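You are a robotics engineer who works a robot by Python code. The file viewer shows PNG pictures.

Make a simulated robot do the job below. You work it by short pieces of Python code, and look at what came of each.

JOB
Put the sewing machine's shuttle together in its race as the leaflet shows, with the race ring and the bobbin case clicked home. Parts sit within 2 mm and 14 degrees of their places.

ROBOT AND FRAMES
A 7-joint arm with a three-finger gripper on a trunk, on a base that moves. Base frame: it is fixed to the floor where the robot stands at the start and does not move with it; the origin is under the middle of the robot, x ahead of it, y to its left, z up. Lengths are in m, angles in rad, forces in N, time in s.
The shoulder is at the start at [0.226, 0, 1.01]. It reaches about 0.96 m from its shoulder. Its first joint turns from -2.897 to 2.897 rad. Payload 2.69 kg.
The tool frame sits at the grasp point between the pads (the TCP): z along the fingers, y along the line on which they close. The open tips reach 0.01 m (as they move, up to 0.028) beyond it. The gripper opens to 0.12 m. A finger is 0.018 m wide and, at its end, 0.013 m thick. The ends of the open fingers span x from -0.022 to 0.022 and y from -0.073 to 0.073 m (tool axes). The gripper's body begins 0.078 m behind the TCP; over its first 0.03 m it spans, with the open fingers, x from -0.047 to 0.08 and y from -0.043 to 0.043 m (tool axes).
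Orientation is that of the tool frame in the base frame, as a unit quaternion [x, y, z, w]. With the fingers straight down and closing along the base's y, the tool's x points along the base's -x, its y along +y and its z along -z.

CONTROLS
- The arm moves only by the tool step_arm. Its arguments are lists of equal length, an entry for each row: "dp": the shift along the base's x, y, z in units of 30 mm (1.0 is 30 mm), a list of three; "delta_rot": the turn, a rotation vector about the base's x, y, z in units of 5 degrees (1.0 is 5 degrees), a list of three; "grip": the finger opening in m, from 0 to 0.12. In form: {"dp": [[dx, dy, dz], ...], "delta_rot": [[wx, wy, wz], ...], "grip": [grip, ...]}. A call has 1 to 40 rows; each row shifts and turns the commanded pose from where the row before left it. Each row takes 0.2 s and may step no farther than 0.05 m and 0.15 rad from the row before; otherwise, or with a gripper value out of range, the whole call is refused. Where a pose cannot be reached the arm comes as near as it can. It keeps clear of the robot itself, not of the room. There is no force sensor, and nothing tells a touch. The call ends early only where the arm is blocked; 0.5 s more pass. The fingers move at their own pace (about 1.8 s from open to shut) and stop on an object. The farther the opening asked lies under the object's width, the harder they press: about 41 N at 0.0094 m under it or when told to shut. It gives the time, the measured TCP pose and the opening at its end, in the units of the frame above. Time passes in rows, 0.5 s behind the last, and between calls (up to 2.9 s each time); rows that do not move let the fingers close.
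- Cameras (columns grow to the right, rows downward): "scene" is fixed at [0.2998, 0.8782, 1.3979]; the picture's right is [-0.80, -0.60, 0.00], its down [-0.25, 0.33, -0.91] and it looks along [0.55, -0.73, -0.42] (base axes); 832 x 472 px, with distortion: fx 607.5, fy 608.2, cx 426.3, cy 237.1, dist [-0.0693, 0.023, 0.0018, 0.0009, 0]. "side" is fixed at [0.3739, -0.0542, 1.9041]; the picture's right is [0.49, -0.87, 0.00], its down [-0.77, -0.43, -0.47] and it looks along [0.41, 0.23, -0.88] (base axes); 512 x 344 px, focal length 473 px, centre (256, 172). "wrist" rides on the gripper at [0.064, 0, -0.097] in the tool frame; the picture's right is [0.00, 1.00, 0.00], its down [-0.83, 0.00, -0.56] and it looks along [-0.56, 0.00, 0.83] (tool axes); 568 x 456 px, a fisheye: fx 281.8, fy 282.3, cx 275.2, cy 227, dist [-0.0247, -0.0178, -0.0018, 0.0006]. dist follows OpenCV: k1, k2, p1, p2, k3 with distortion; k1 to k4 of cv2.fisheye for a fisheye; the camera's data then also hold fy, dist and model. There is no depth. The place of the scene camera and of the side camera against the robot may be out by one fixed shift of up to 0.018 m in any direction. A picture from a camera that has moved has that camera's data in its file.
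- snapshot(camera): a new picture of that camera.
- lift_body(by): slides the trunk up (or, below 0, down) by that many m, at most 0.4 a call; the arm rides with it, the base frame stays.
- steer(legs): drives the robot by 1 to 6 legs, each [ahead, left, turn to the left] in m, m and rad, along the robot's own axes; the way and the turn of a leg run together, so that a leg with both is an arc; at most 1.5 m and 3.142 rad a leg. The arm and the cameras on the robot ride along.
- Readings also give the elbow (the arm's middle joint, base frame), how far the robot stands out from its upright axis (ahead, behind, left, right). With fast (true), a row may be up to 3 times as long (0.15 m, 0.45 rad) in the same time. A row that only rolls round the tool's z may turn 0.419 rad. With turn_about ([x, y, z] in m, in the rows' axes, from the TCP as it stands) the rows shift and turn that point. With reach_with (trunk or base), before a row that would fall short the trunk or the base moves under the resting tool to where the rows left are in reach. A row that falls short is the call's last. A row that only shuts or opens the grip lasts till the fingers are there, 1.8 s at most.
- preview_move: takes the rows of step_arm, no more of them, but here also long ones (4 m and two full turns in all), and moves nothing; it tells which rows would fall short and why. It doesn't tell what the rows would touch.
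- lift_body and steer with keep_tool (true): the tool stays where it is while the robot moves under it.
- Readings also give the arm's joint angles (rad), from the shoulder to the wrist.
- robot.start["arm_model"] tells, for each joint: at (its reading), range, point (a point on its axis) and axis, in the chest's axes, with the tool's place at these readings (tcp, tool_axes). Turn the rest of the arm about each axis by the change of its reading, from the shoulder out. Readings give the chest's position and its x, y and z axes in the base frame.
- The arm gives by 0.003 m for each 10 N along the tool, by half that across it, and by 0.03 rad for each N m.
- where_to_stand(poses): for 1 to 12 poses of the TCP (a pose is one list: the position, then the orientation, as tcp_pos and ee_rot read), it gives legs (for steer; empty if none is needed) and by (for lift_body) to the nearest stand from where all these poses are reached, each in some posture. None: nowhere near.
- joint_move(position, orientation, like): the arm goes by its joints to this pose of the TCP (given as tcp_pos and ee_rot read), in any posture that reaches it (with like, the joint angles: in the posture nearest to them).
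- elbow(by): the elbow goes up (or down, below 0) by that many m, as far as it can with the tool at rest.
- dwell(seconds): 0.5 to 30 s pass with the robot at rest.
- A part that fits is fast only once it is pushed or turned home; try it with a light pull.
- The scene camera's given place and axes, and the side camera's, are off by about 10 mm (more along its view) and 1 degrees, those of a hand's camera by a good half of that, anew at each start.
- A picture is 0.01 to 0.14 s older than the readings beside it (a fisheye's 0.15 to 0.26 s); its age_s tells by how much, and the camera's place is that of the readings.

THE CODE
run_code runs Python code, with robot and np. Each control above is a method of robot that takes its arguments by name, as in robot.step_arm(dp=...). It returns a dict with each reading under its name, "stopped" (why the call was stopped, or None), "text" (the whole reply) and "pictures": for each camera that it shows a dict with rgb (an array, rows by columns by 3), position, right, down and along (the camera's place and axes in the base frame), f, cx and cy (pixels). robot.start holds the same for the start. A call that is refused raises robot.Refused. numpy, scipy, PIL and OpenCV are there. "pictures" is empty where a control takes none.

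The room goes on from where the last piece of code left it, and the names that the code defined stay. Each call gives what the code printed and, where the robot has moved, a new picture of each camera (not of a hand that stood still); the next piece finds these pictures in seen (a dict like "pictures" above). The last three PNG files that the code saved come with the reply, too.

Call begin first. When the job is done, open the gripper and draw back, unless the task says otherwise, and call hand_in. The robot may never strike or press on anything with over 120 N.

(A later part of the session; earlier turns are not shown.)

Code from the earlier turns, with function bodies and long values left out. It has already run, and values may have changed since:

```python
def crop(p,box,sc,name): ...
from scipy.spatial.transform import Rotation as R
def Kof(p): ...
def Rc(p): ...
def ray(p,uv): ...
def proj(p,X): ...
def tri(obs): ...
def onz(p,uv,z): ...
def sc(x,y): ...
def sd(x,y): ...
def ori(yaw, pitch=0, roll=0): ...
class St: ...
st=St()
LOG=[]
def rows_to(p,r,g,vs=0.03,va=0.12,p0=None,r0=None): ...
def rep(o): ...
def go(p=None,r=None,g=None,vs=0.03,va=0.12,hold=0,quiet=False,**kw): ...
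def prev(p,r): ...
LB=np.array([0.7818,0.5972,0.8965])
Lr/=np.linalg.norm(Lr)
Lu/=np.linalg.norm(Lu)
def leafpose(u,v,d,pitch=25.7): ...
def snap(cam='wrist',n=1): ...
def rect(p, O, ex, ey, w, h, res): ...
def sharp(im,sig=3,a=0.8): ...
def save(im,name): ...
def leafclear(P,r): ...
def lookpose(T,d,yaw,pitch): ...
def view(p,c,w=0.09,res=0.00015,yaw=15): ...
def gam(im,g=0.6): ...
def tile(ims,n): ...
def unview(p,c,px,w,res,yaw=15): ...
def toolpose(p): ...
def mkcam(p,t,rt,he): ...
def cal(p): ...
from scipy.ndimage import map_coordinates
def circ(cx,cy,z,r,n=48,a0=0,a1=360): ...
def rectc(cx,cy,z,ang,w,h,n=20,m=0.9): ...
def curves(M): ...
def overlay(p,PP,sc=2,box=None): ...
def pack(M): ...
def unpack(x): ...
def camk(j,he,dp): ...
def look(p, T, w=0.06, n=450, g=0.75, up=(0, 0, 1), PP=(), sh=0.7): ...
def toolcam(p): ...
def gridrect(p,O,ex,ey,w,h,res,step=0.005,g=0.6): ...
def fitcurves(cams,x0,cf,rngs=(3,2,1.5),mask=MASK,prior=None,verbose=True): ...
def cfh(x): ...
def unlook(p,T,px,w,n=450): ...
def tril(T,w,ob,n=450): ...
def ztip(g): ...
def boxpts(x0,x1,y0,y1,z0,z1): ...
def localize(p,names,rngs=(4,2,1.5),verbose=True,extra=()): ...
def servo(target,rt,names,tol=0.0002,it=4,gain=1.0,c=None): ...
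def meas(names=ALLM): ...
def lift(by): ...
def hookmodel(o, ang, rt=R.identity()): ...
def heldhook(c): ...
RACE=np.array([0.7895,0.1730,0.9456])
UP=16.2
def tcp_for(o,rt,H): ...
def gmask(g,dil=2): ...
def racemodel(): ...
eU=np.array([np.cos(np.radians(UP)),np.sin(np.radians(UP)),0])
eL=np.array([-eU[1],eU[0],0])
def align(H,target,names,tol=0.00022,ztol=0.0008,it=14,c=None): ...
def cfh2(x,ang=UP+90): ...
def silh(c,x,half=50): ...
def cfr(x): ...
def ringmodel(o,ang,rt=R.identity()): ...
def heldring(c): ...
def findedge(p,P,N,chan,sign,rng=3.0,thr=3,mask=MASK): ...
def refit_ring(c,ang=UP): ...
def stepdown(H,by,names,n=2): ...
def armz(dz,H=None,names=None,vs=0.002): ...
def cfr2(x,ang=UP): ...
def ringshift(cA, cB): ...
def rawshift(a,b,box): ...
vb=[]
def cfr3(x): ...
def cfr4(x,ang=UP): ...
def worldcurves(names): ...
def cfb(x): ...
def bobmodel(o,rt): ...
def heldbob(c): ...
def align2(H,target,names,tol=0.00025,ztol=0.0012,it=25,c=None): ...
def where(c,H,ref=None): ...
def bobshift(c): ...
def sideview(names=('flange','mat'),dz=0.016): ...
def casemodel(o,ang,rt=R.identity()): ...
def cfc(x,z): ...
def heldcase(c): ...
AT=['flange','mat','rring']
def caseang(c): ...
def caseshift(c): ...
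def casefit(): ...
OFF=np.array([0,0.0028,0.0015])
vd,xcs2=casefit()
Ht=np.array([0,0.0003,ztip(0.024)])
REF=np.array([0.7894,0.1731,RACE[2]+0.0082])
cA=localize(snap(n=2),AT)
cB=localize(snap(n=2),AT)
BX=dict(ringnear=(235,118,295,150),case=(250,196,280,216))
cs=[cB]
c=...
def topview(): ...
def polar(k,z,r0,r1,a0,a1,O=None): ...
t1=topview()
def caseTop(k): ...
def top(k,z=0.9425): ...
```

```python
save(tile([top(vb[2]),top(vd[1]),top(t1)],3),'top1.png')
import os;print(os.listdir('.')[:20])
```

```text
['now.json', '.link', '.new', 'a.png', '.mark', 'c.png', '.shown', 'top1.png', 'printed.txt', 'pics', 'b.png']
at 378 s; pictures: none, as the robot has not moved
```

View /workdir/runs/start0/top1.png

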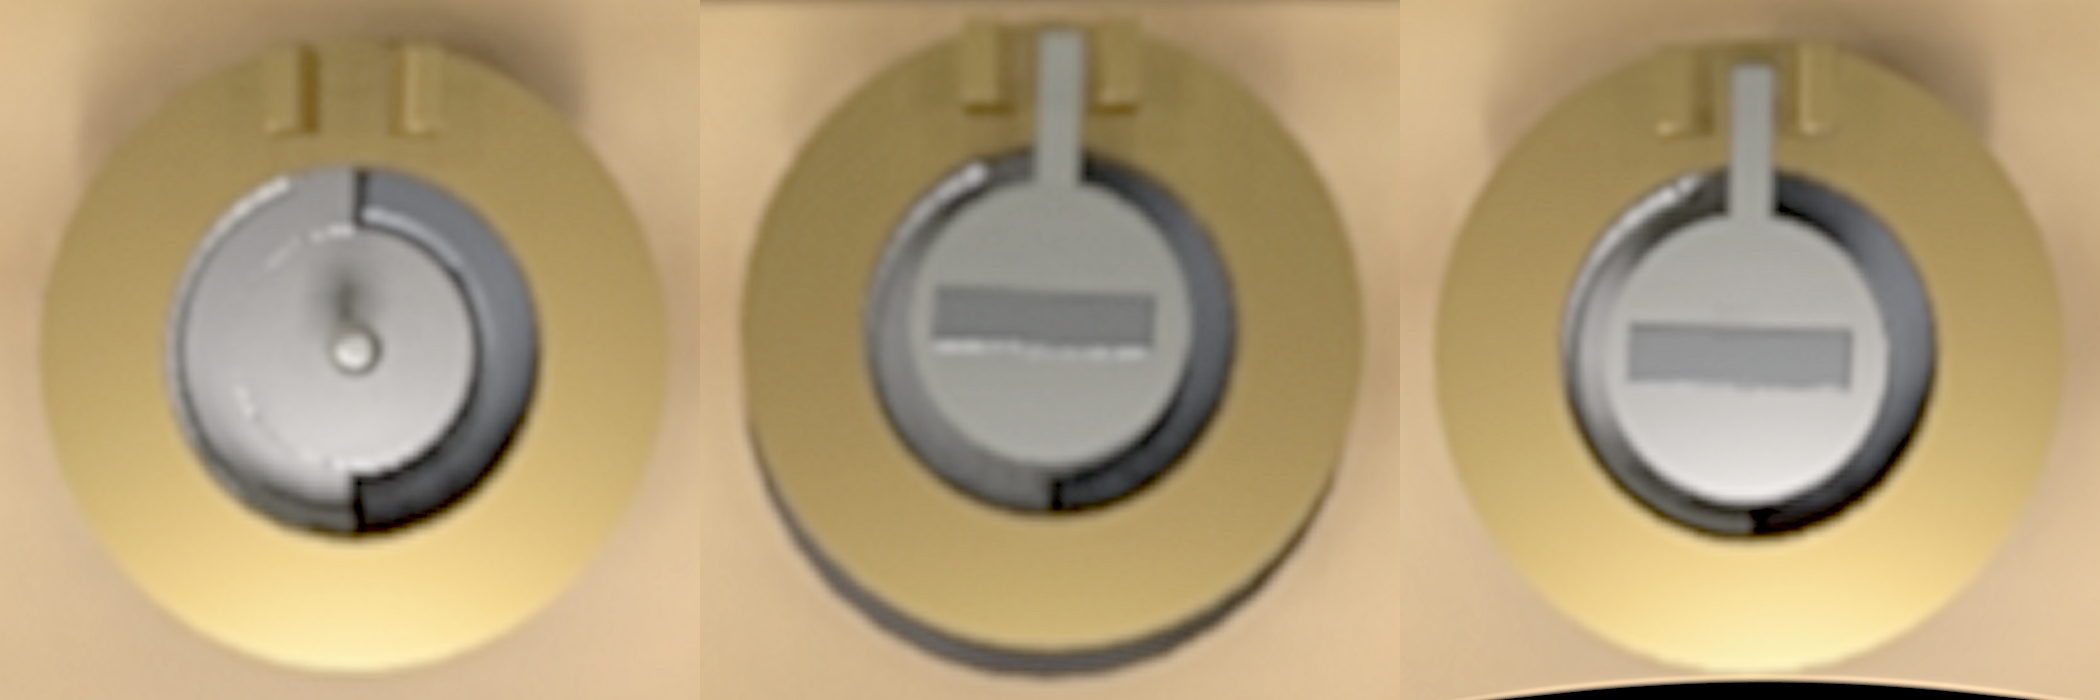

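```python
def tv():
    go(RACE+0.045*eU+[0,0,0.045]+OFF-0.006*eL,ori(UP),0.1,hold=2,quiet=True);return localize(snap(n=6),AT,verbose=False)
def hookedge(k):
    a,v=polar(k,0.942,0.0138,0.0158,160,200);i=np.argmin(v);g=np.gradient(v);j=np.argmin(g[:i+1]);return round(a[j],1),round(a[i],1),round(v[i],1)
def gripcase(yaw,g=0.0222):
    r=ori(yaw);go(tcp_for(REF+[0,0,0.012],r,Ht)+OFF,r,0.03,vs=0.015,hold=2,quiet=True)
    c=align2(Ht,REF+[0,0,0.002],AT,tol=0.0005,it=5)
    lag=c['T'][2]-st.p[2];z=c['T'][2]+c['Rt'].apply(Ht)[2]
    go(st.p+[0,0,REF[2]-0.0014-z],vs=0.002,hold=2,quiet=True);go(g=g,hold=4,quiet=True)
    c=localize(snap(n=2),AT,verbose=False);print('gripped',where(c,Ht),st.last['grip_width']);return c
def twist(d):
    go(st.p,R.from_euler('z',d,degrees=True)*st.r,va=0.015,hold=2,quiet=True);c=localize(snap(n=2),AT,verbose=False);print('twisted',where(c,Ht),st.last['grip_width']);return c
def letgo(): go(g=0.032,hold=2,quiet=True);go(st.p+[0,0,0.02],vs=0.006,quiet=True)
tA=tv();print('before: case',caseTop(tA),'hook edge',hookedge(tA))
gripcase(UP+2);twist(3.5);letgo()
tB=tv();print('after: case',caseTop(tB),'hook edge',hookedge(tB))
print('earlier',caseTop(vd[1]),hookedge(vd[1]),hookedge(vb[1]))
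save(tile([top(tA),top(tB)],2),'top2.png')
```

```text
before: case [-0.68  0.26 -1.76] hook edge (np.float64(180.0), np.float64(183.0), np.float32(2.5))
[ -0.92   0.35 -10.26] [-0.55 -0.52 -0.69] [ 0.2   0.4  -0.65] 
gripped [-0.23 -0.51 -0.1 ] 0.0238
twisted [-0.04 -0.55  0.15] 0.0238
after: case [-0.78  0.29  1.18] hook edge (np.float64(182.0), np.float64(184.8), np.float32(9.6))
earlier [-0.21  0.18 -2.41] (np.float64(179.2), np.float64(183.0), np.float32(4.5)) (np.float64(180.8), np.float64(184.2), np.float32(5.3))
at 389 s; pictures: scene, wrist, side, top2.png
```

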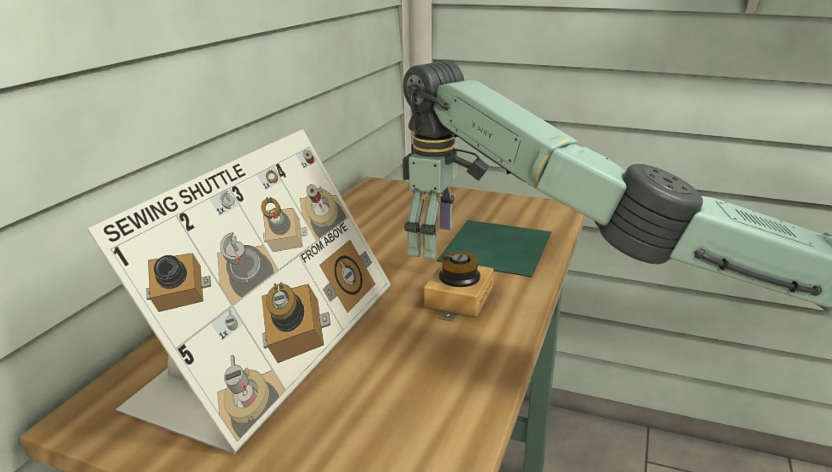

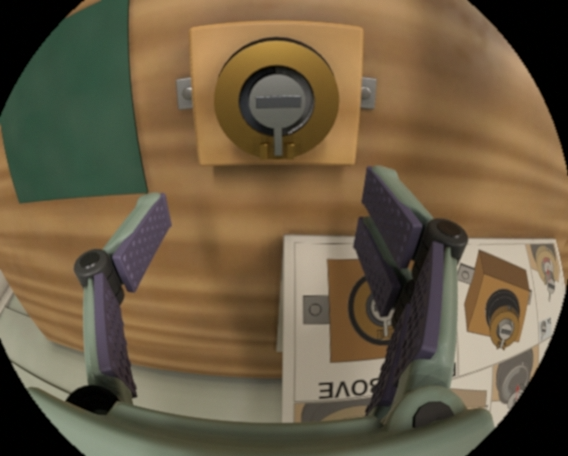

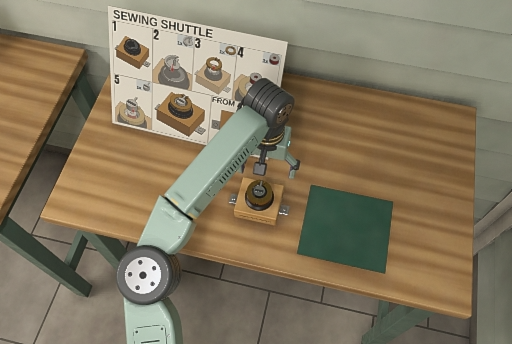

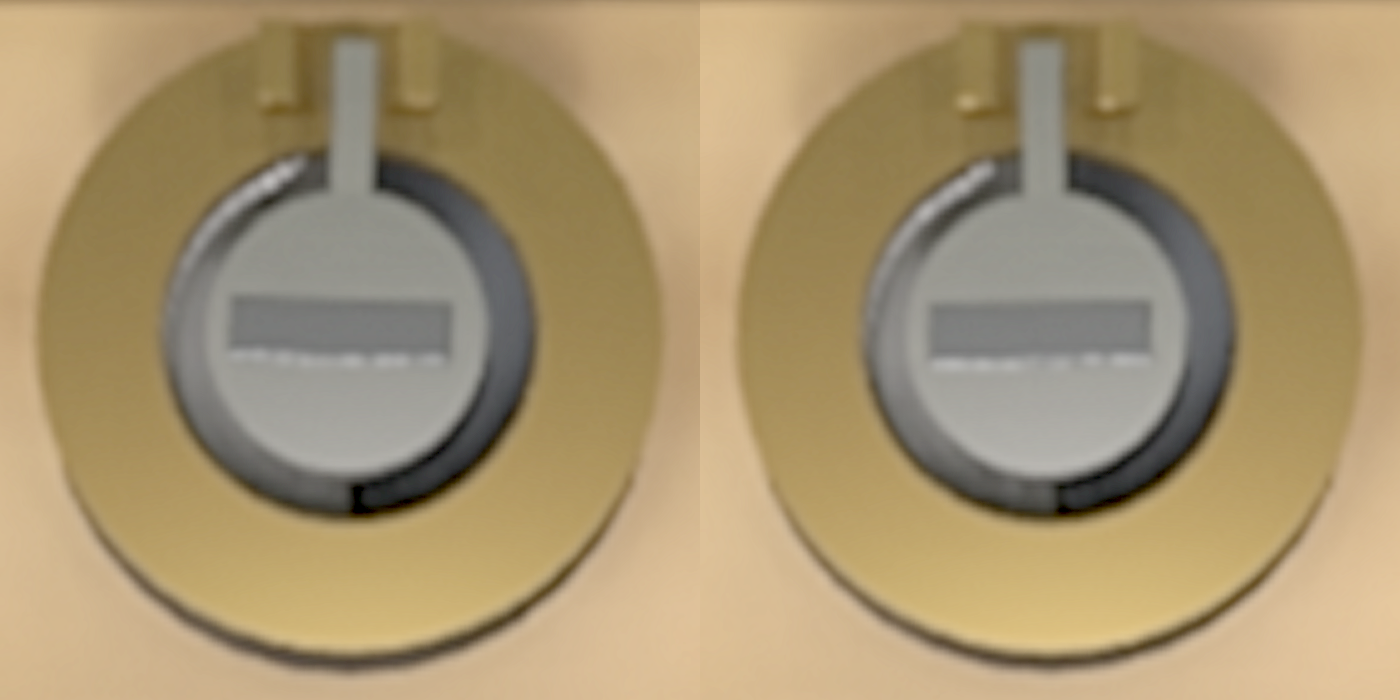

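```python
def hookhi(k):
    a,v=polar(k,0.949,0.0160,0.0170,0,40);g=np.gradient(v);return round(a[np.argmax(g)],1)
gripcase(UP+5);twist(-3.2);letgo()
tC=tv()
for nm,k in(('A',tA),('B',tB),('C',tC)): print(nm,'case',caseTop(k),'hook near edge',hookedge(k),'hook far mark',hookhi(k))
save(tile([top(tB),top(tC)],2),'top3.png')
```

```text
[ -0.81   1.34 -10.7 ] [-0.33 -1.05  0.45] [-0.61  0.1   0.14] [-0.55  0.04  0.03] [-0.18 -0.98 -0.96] [-0.23 -0.92 -0.92] 
gripped [-0.22 -0.06 -0.13] 0.0237
twisted [-0.49 -0.36  0.44] 0.0237
A case [-0.68  0.26 -1.76] hook near edge (np.float64(180.0), np.float64(183.0), np.float32(2.5)) hook far mark 18.8
B case [-0.78  0.29  1.18] hook near edge (np.float64(182.0), np.float64(184.8), np.float32(9.6)) hook far mark 18.8
C case [-0.67  0.35 -1.84] hook near edge (np.float64(179.5), np.float64(183.0), np.float32(1.5)) hook far mark 15.7
at 402 s; pictures: scene, wrist, side, top3.png
```

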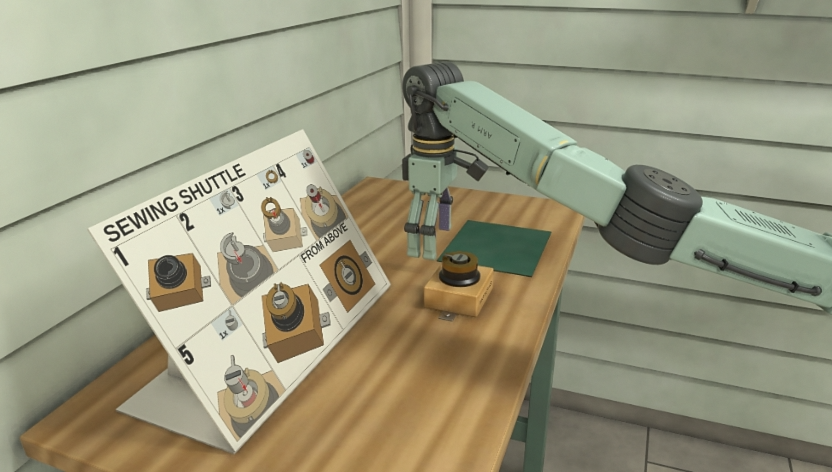

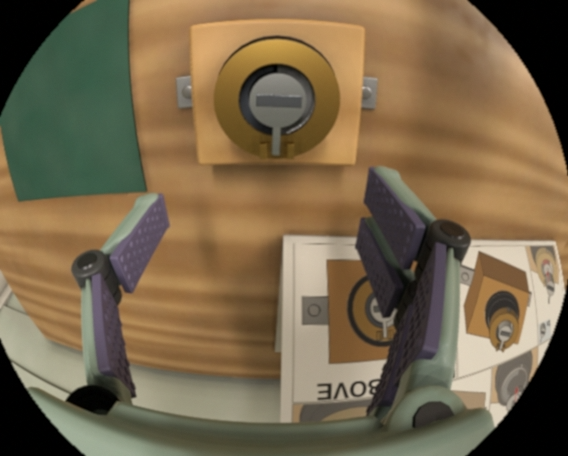

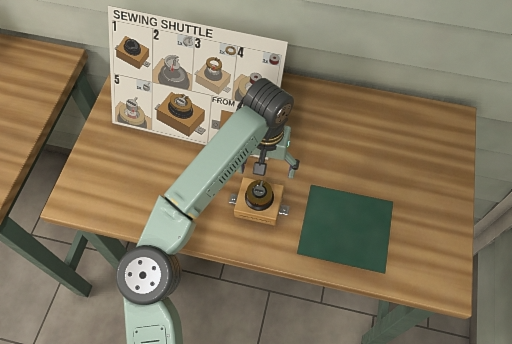

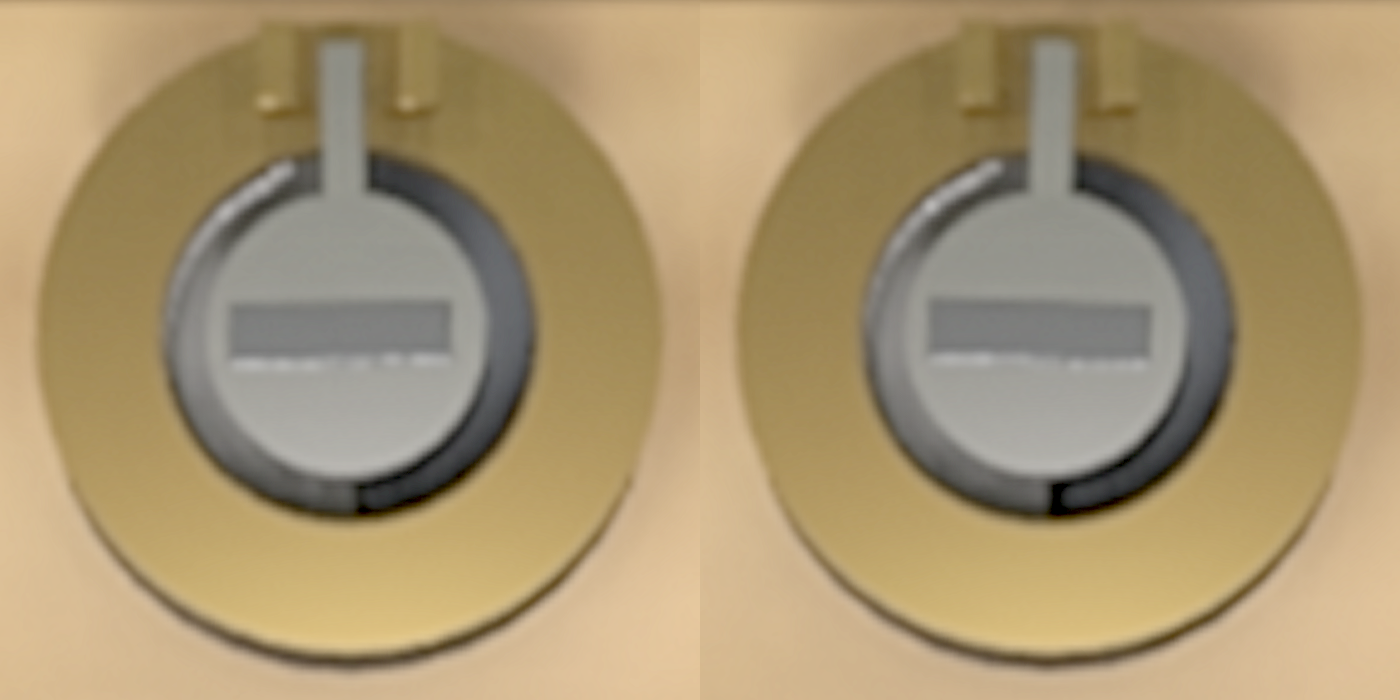

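```python
REF=np.array([0.7892,0.1732,RACE[2]+0.0082])
r=ori(UP+3);go(tcp_for(REF+[0,0,0.012],r,Ht)+OFF,r,0.029,vs=0.015,hold=2,quiet=True)
c=align2(Ht,REF+[0,0,0.0015],AT,tol=0.00045,it=10)
z=c['T'][2]+c['Rt'].apply(Ht)[2];Z0=st.p+[0,0,REF[2]-0.0008-z]
seq=(0,0.6,1.2,1.8,2.4,3.0)
armz(-1.5,Ht);free=[where(armz(dz,Ht),Ht)[2] for dz in seq]
armz(0,Ht);armz(-1.8,Ht);go(g=0.0205,hold=4,quiet=True);cB=localize(snap(n=2),AT,verbose=False);print('gripped',where(cB,Ht),st.last['grip_width'])
cs=[cB]
for dz,fz in zip(seq,free):
    c=armz(dz,Ht);cs.append(c);zz=where(c,Ht)[2]
    print('    held back by',round(fz-zz,2),'grip',st.last['grip_width'],'case in picture',rawshift(cB,c,(252,196,278,216)))
    if fz-zz>1.0 or st.last['grip_width']<0.023: break
armz(0,Ht) if st.last['grip_width']>0.023 else None
letgo()
save(tile([look(k,REF,0.06,n=500) for k in cs],4),'pull2.png')
```

```text
[ -1.2    0.32 -11.15] [-0.67 -0.28  0.34] [0.3  0.1  0.19] 
cmd -1.5 part [-0.26 -0.13 -0.78] lag 0.03 tilt [ 0.08 -0.29  0.16] [1.864, 1.4, 1.258, 1.339, 1.815] 1.0107
cmd 0 part [-0.29 -0.15 -0.59] lag -1.28 tilt [ 0.07 -0.21  0.16] [1.864, 1.4, 1.258, 1.339, 1.817] 1.0106
cmd 0.6 part [-0.37 -0.03  0.42] lag -0.87 tilt [ 0.05 -0.21  0.16] [1.866, 1.398, 1.257, 1.337, 1.817] 1.0106
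cmd 1.2 part [-0.29 -0.12  0.42] lag -1.46 tilt [ 0.06 -0.25  0.16] [1.866, 1.398, 1.257, 1.337, 1.817] 1.0106
cmd 1.8 part [-0.36 -0.11  1.58] lag -0.91 tilt [ 0.07 -0.24  0.16] [1.866, 1.398, 1.255, 1.337, 1.819] 1.0106
cmd 2.4 part [-0.36 -0.04  2.56] lag -0.52 tilt [ 0.06 -0.23  0.17] [1.868, 1.396, 1.253, 1.335, 1.82] 1.0106
cmd 3.0 part [-0.3  -0.08  2.55] lag -1.14 tilt [ 0.07 -0.26  0.15] [1.868, 1.396, 1.253, 1.335, 1.82] 1.0106
cmd 0 part [-0.21 -0.12  0.03] lag -0.66 tilt [ 0.03 -0.23  0.15] [1.864, 1.398, 1.257, 1.337, 1.817] 1.0106
cmd -1.8 part [-0.25 -0.24 -0.66] lag 0.45 tilt [ 0.09 -0.25  0.17] [1.864, 1.4, 1.258, 1.339, 1.815] 1.0107
gripped [-0.46 -0.27 -0.35] 0.0237
cmd 0 part [-0.44 -0.21  0.13] lag -0.56 tilt [0.09 0.02 0.18] [1.866, 1.4, 1.253, 1.337, 1.82] 1.0106
    held back by -0.72 grip 0.0237 case in picture [ 1.03 -0.25]
cmd 0.6 part [-0.37 -0.05  0.46] lag -0.83 tilt [0.03 0.   0.17] [1.866, 1.4, 1.251, 1.337, 1.82] 1.0106
    held back by -0.04 grip 0.023 case in picture [-0.54 -0.9 ]
cmd 1.2 part [-0.77 -0.75  2.56] lag 0.67 tilt [ 0.09 -0.1   0.14] [1.868, 1.398, 1.25, 1.335, 1.822] 1.0107
    held back by -2.14 grip 0.0203 case in picture [-4.49 -2.51]
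at 418 s; pictures: scene, wrist, side, pull2.png
```

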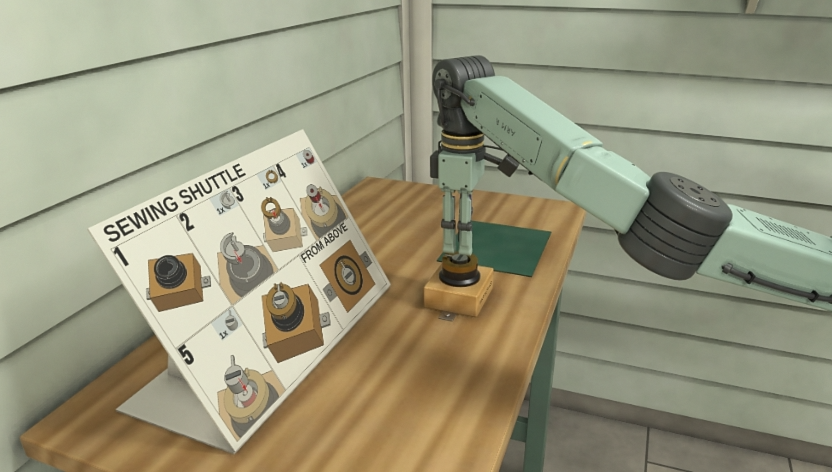

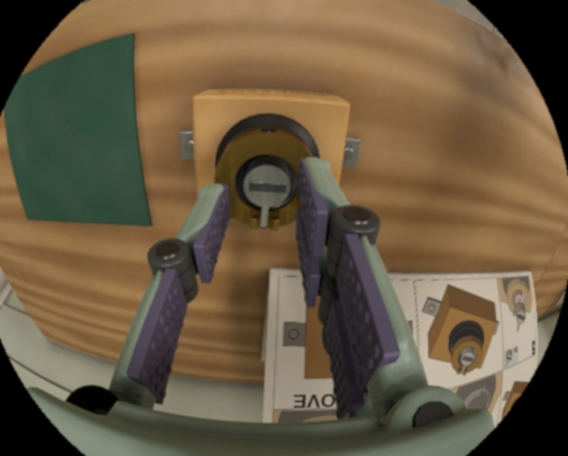

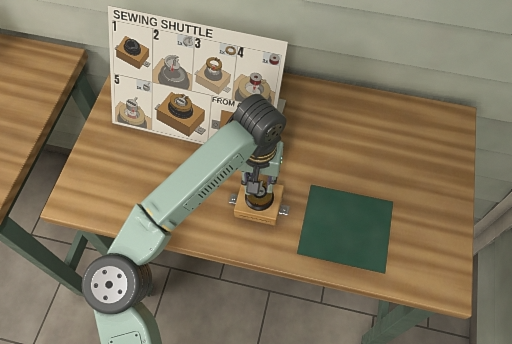

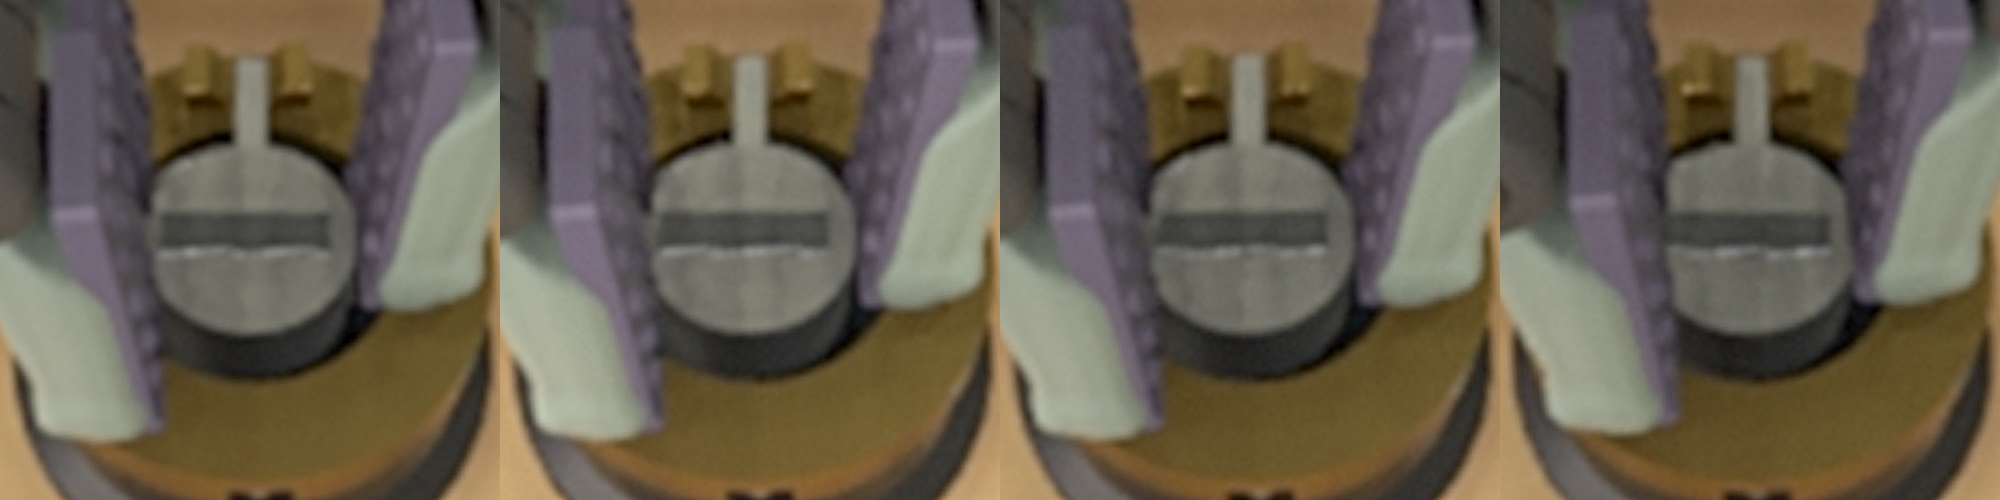

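```python
rP=ori(UP+38);Hp=np.array([0,0,ztip(0.0)]);TOPC=np.array([0.7892,0.1731,0.9572])
go(g=0.0,hold=1,quiet=True);go(tcp_for(TOPC+[0,0,0.012],rP,Hp)+OFF,rP,vs=0.015,hold=2,quiet=True)
c=align2(Hp,TOPC+[0,0,0.003],AT,tol=0.0006,it=6)
Z0=st.p.copy()
for dz in(-3,-5,-8,-11,-15,-15,-10,-6,-3,0): c=armz(dz,Hp)
go(st.p+[0,0,0.02],vs=0.008,quiet=True)
tD=tv();print('D case',caseTop(tD),'hook',hookedge(tD),hookhi(tD))
d=float(np.clip(0.8-caseTop(tD)[2],-3,3));print('turn',d)
gripcase(UP+2);twist(d);letgo()
tE=tv();print('E case',caseTop(tE),'hook',hookedge(tE),hookhi(tE))
save(tile([top(tD),top(tE)],2),'top4.png')
```

```text
[-1.11 -0.02 -9.19] [-0.06  0.11  0.07] 
cmd -3 part [ 0.06 -0.4   3.58] lag -1.13 tilt [-0.29  0.06  0.12] [1.894, 1.436, 1.248, 1.3, 1.796] 1.0106
cmd -5 part [ 0.09 -0.35  2.33] lag -0.38 tilt [-0.33 -0.03  0.1 ] [1.892, 1.436, 1.251, 1.302, 1.792] 1.0107
cmd -8 part [ 0.06 -0.34  2.19] lag 2.48 tilt [-0.33 -0.21  0.08] [1.892, 1.436, 1.253, 1.304, 1.791] 1.0108
cmd -11 part [ 0.06 -0.4   2.23] lag 5.52 tilt [-0.38 -0.4   0.08] [1.89, 1.435, 1.258, 1.304, 1.787] 1.0109
cmd -15 part [ 0.   -0.46  2.16] lag 9.45 tilt [-0.27 -0.57  0.07] [1.89, 1.435, 1.26, 1.306, 1.784] 1.011
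cmd -15 part [-0.08 -0.49  2.17] lag 9.46 tilt [-0.26 -0.56  0.09] [1.89, 1.435, 1.26, 1.306, 1.784] 1.0109
cmd -10 part [-0.03 -0.45  2.07] lag 4.36 tilt [-0.35 -0.23  0.13] [1.89, 1.436, 1.257, 1.304, 1.789] 1.0108
cmd -6 part [-0.03 -0.35  2.25] lag 0.54 tilt [-0.5  -0.03  0.06] [1.892, 1.436, 1.251, 1.302, 1.792] 1.0107
cmd -3 part [-0.36  0.13  3.49] lag -1.22 tilt [-0.31  0.1   0.09] [1.894, 1.435, 1.25, 1.3, 1.796] 1.0107
cmd 0 part [-0.29  0.13  6.42] lag -1.29 tilt [-0.34  0.11  0.12] [1.897, 1.433, 1.244, 1.299, 1.799] 1.0107
D case [-0.81  0.25 -1.77] hook (np.float64(180.0), np.float64(183.0), np.float32(2.9)) 25.0
turn 2.5700000000000003
[ -1.28  -0.66 -10.07] [-0.02  0.11 -0.14] 
gripped [-0.18 -0.65 -0.46] 0.0239
twisted [-0.06 -0.42 -0.27] 0.0236
E case [-0.76  0.27  0.32] hook (np.float64(181.5), np.float64(184.2), np.float32(4.3)) 27.0
at 442 s; pictures: scene, wrist, side, top4.png
```

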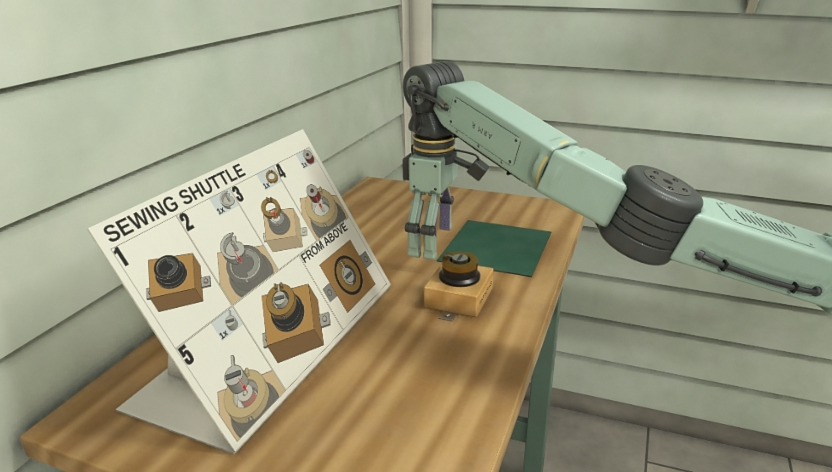

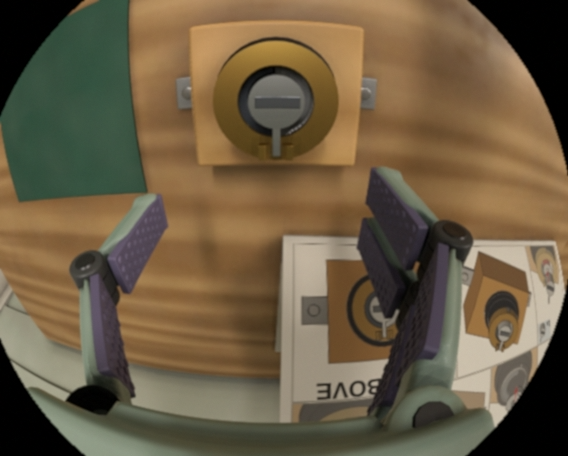

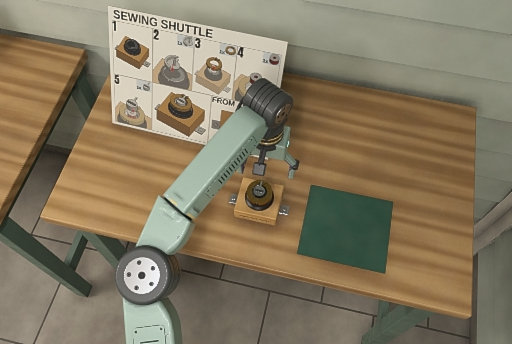

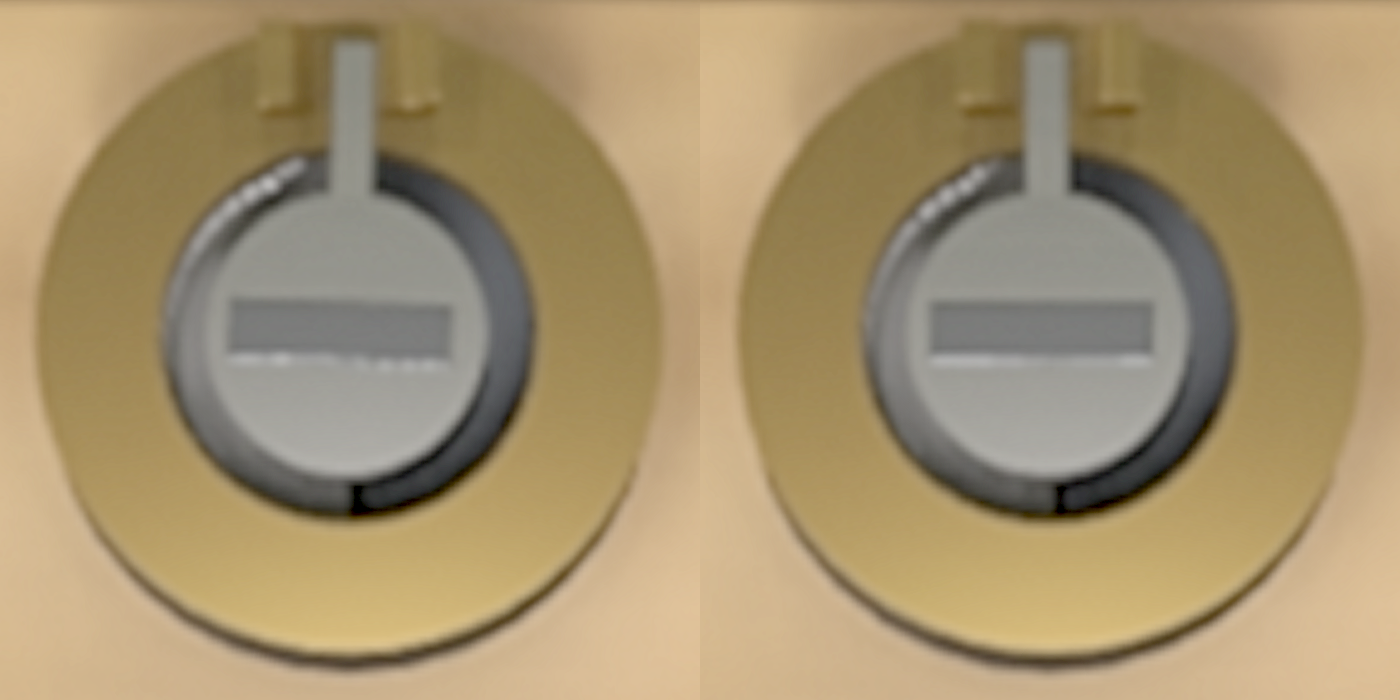

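```python
REF=RACE.copy();r=ori(UP);Hg=np.array([0,0.00015,ztip(0.058)])
go(tcp_for(RACE+[0,0,0.03],r,Hg)+OFF,r,0.068,vs=0.015,hold=2,quiet=True)
c=align2(Hg,RACE+[0,0,0.012],AT,tol=0.0008,it=3)
c=align2(Hg,RACE+[0,0,0.0008],AT,tol=0.0003,ztol=0.0009,it=14,c=c)
Z0=st.p.copy();seq=(0.7,1.4,2.0)
c0=armz(-0.7,Hg);c0=armz(0,Hg);BX=dict(ring=(228,222,300,265),parts=(60,40,150,240))
for dz in seq: c=armz(dz,Hg);print('   free',{k:rawshift(c0,c,b) for k,b in BX.items()})
armz(-0.7,Hg);armz(0,Hg);go(g=0.0545,hold=4,quiet=True);cB=localize(snap(n=2),AT,verbose=False);print('gripped',where(cB,Hg),st.last['grip_width'])
for dz in seq: c=armz(dz,Hg);print('   held',{k:rawshift(cB,c,b) for k,b in BX.items()},'ring vs race',ringshift(cB,c))
armz(0.5,Hg);go(g=0.07,hold=2,quiet=True);go(st.p+[0,0,0.03],vs=0.006,quiet=True)
```

```text
[ -1.4    0.23 -18.54] [-0.24 -0.45  0.54] 
[ -0.24  -0.45 -10.66] [ 0.26 -0.02 -0.12] 
cmd -0.7 part [-0.36 -0.08  0.15] lag -1.46 tilt [-0.25 -0.26  0.16] [1.848, 1.4, 1.271, 1.346, 1.806] 1.01
cmd 0 part [-0.37 -0.05  0.21] lag -2.1 tilt [-0.27 -0.23  0.18] [1.848, 1.4, 1.271, 1.346, 1.806] 1.01
cmd 0.7 part [-0.3  -0.03  1.26] lag -1.74 tilt [-0.28 -0.22  0.21] [1.85, 1.398, 1.269, 1.346, 1.808] 1.01
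   free {'ring': array([ 0.1 , -1.44], dtype=float32), 'parts': array([ 0.65, -0.31], dtype=float32)}
cmd 1.4 part [-0.33  0.    2.37] lag -1.34 tilt [-0.28 -0.22  0.2 ] [1.85, 1.398, 1.267, 1.344, 1.81] 1.01
   free {'ring': array([ 0.03, -2.83], dtype=float32), 'parts': array([ 1.19, -0.58], dtype=float32)}
cmd 2.0 part [-0.37 -0.02  2.26] lag -2.05 tilt [-0.27 -0.22  0.19] [1.85, 1.398, 1.267, 1.344, 1.81] 1.01
   free {'ring': array([ 0.14, -2.71], dtype=float32), 'parts': array([ 1.13, -0.47], dtype=float32)}
cmd -0.7 part [-0.43 -0.04  0.13] lag -1.48 tilt [-0.23 -0.21  0.21] [1.848, 1.4, 1.271, 1.346, 1.806] 1.01
cmd 0 part [-0.38 -0.06  0.33] lag -1.98 tilt [-0.23 -0.21  0.21] [1.848, 1.4, 1.271, 1.346, 1.806] 1.01
gripped [-0.35 -0.14  0.3 ] 0.0574
cmd 0.7 part [-0.32 -0.16  0.28] lag -2.73 tilt [-0.29 -0.15  0.21] [1.848, 1.4, 1.269, 1.346, 1.808] 1.0099
   held {'ring': array([-0.01, -0.01], dtype=float32), 'parts': array([0.04, 0.18], dtype=float32)} ring vs race [ 0.02 -0.04  0.08]
cmd 1.4 part [-0.13 -0.15  0.94] lag -2.77 tilt [-0.29 -0.05  0.17] [1.85, 1.398, 1.267, 1.346, 1.81] 1.0099
   held {'ring': array([ 0.08, -1.28], dtype=float32), 'parts': array([0.35, 0.15], dtype=float32)} ring vs race [-0.05 -0.03  0.04]
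cmd 2.0 part [-0.06 -0.14  1.24] lag -3.07 tilt [-0.28 -0.09  0.15] [1.85, 1.398, 1.267, 1.346, 1.81] 1.0099
   held {'ring': array([ 0.13, -1.66], dtype=float32), 'parts': array([ 0.53, -0.07], dtype=float32)} ring vs race [-0.02 -0.    0.09]
cmd 0.5 part [-0.05 -0.18  1.28] lag -1.53 tilt [-0.26 -0.11  0.16] [1.85, 1.4, 1.267, 1.346, 1.808] 1.01
at 459 s; pictures: scene, wrist, side
```

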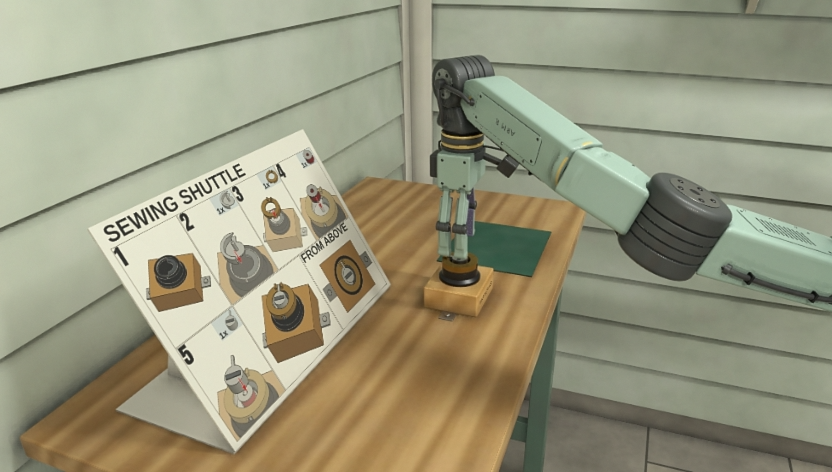

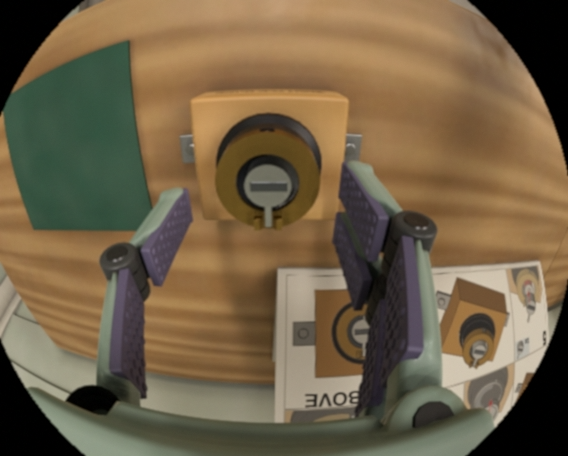

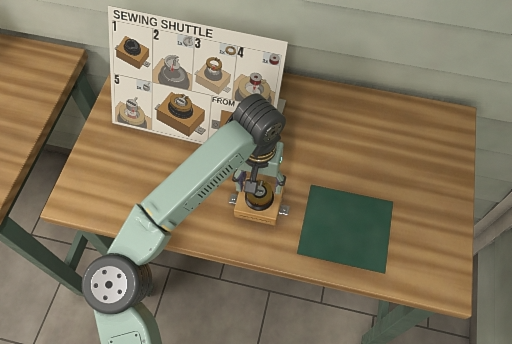

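```python
kf=sideview();tF=tv();print('case',caseTop(tF),'hook',hookedge(tF))
ref=sharp(rect(LOG[0],LB+0.335*Lr+0.05*Lu,Lr,Lu,0.105,0.105,0.00015),6)
save(tile([look(kf,RACE+[0,0,0.008],0.07,n=700,g=0.7),top(tF),ref],3),'final.png')
go(st.p+[0,0,0.08],g=0.12,quiet=True);o=go([0.66,0.0,1.12],ori(UP),hold=2)
```

```text
loc [0.7769 0.1671 0.9584] vs cmd mm [ 1.76 -1.72 -3.23] rot [-0.39  0.15  0.05] n [27, 14] med 0.1
case [-0.75  0.3   0.25] hook (np.float64(181.5), np.float64(184.5), np.float32(5.3))
t 470.2 tcp [ 0.6619 -0.0029  1.117 ] err mm [ 1.9 -2.9 -3. ] rot err deg [ 0.13 -0.1   0.24] grip 0.1199 stopped None
at 470 s; pictures: scene, wrist, side
```

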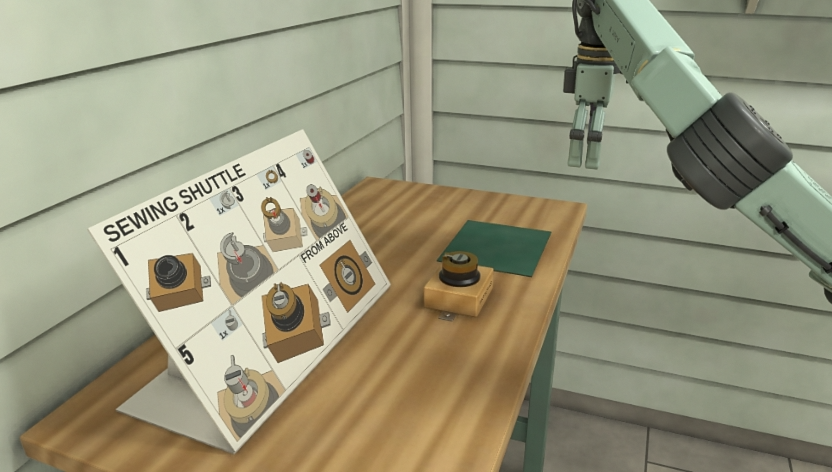

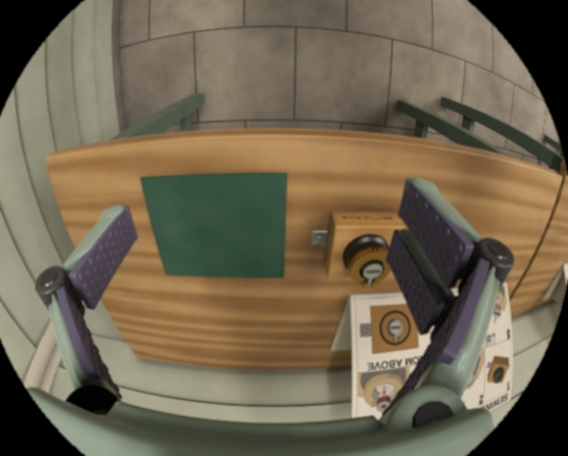

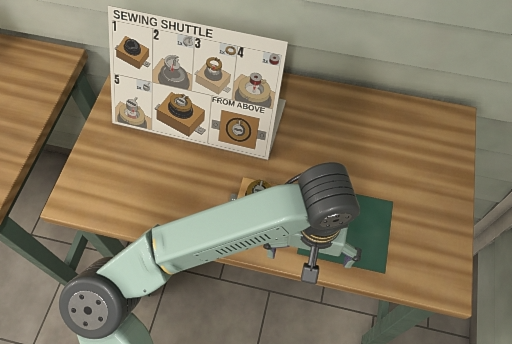

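View /workdir/runs/start0/final.png

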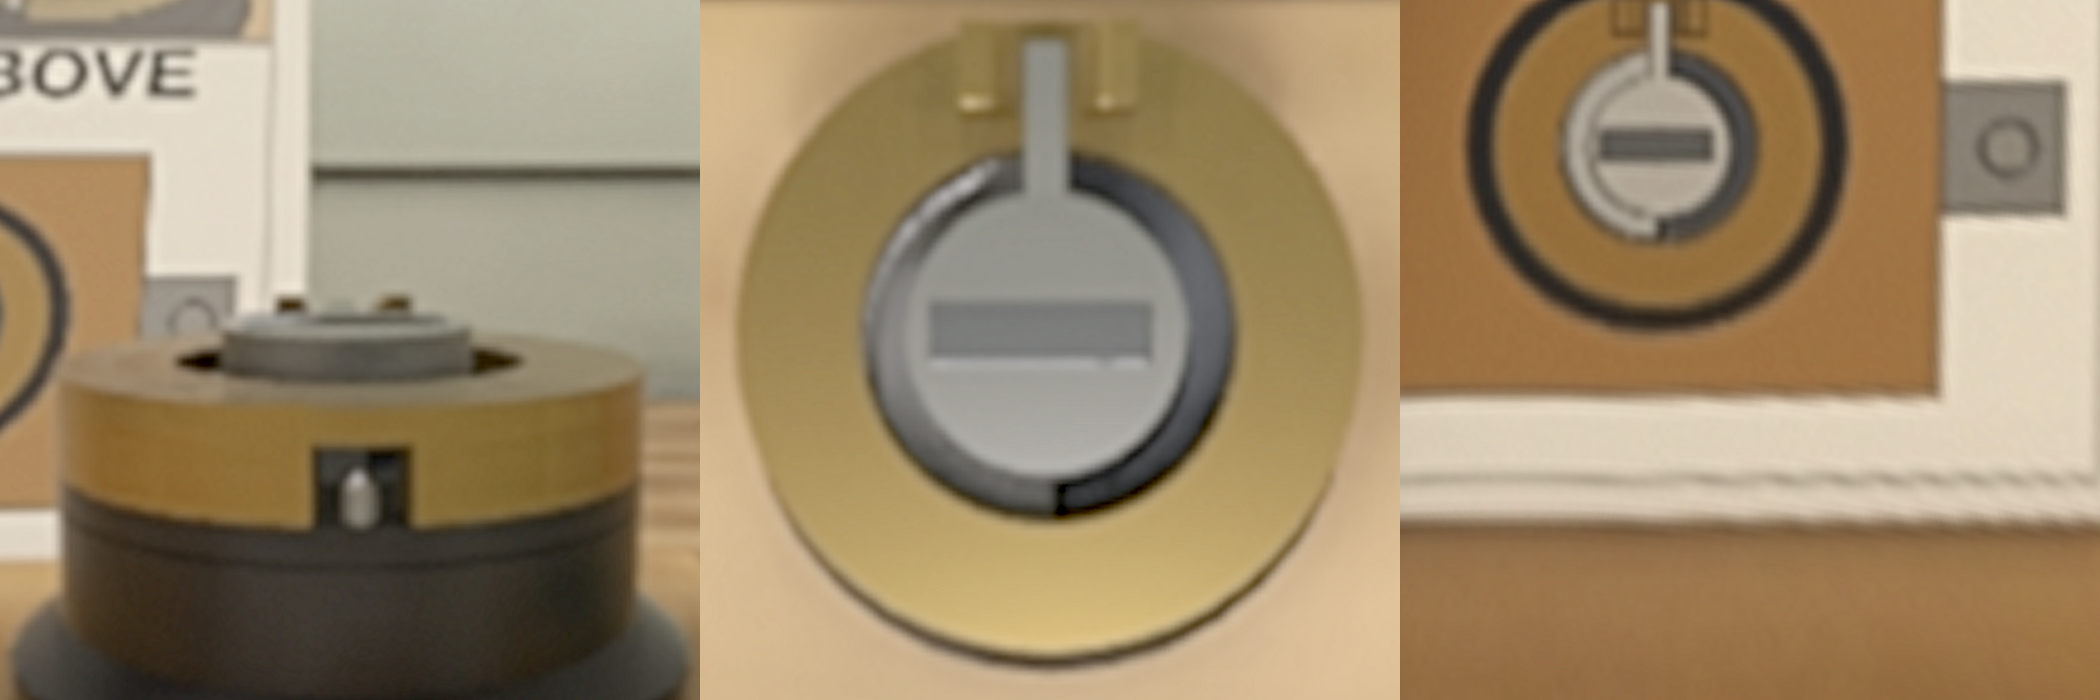

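Request:
hand_in()

```text
Handed in.
```

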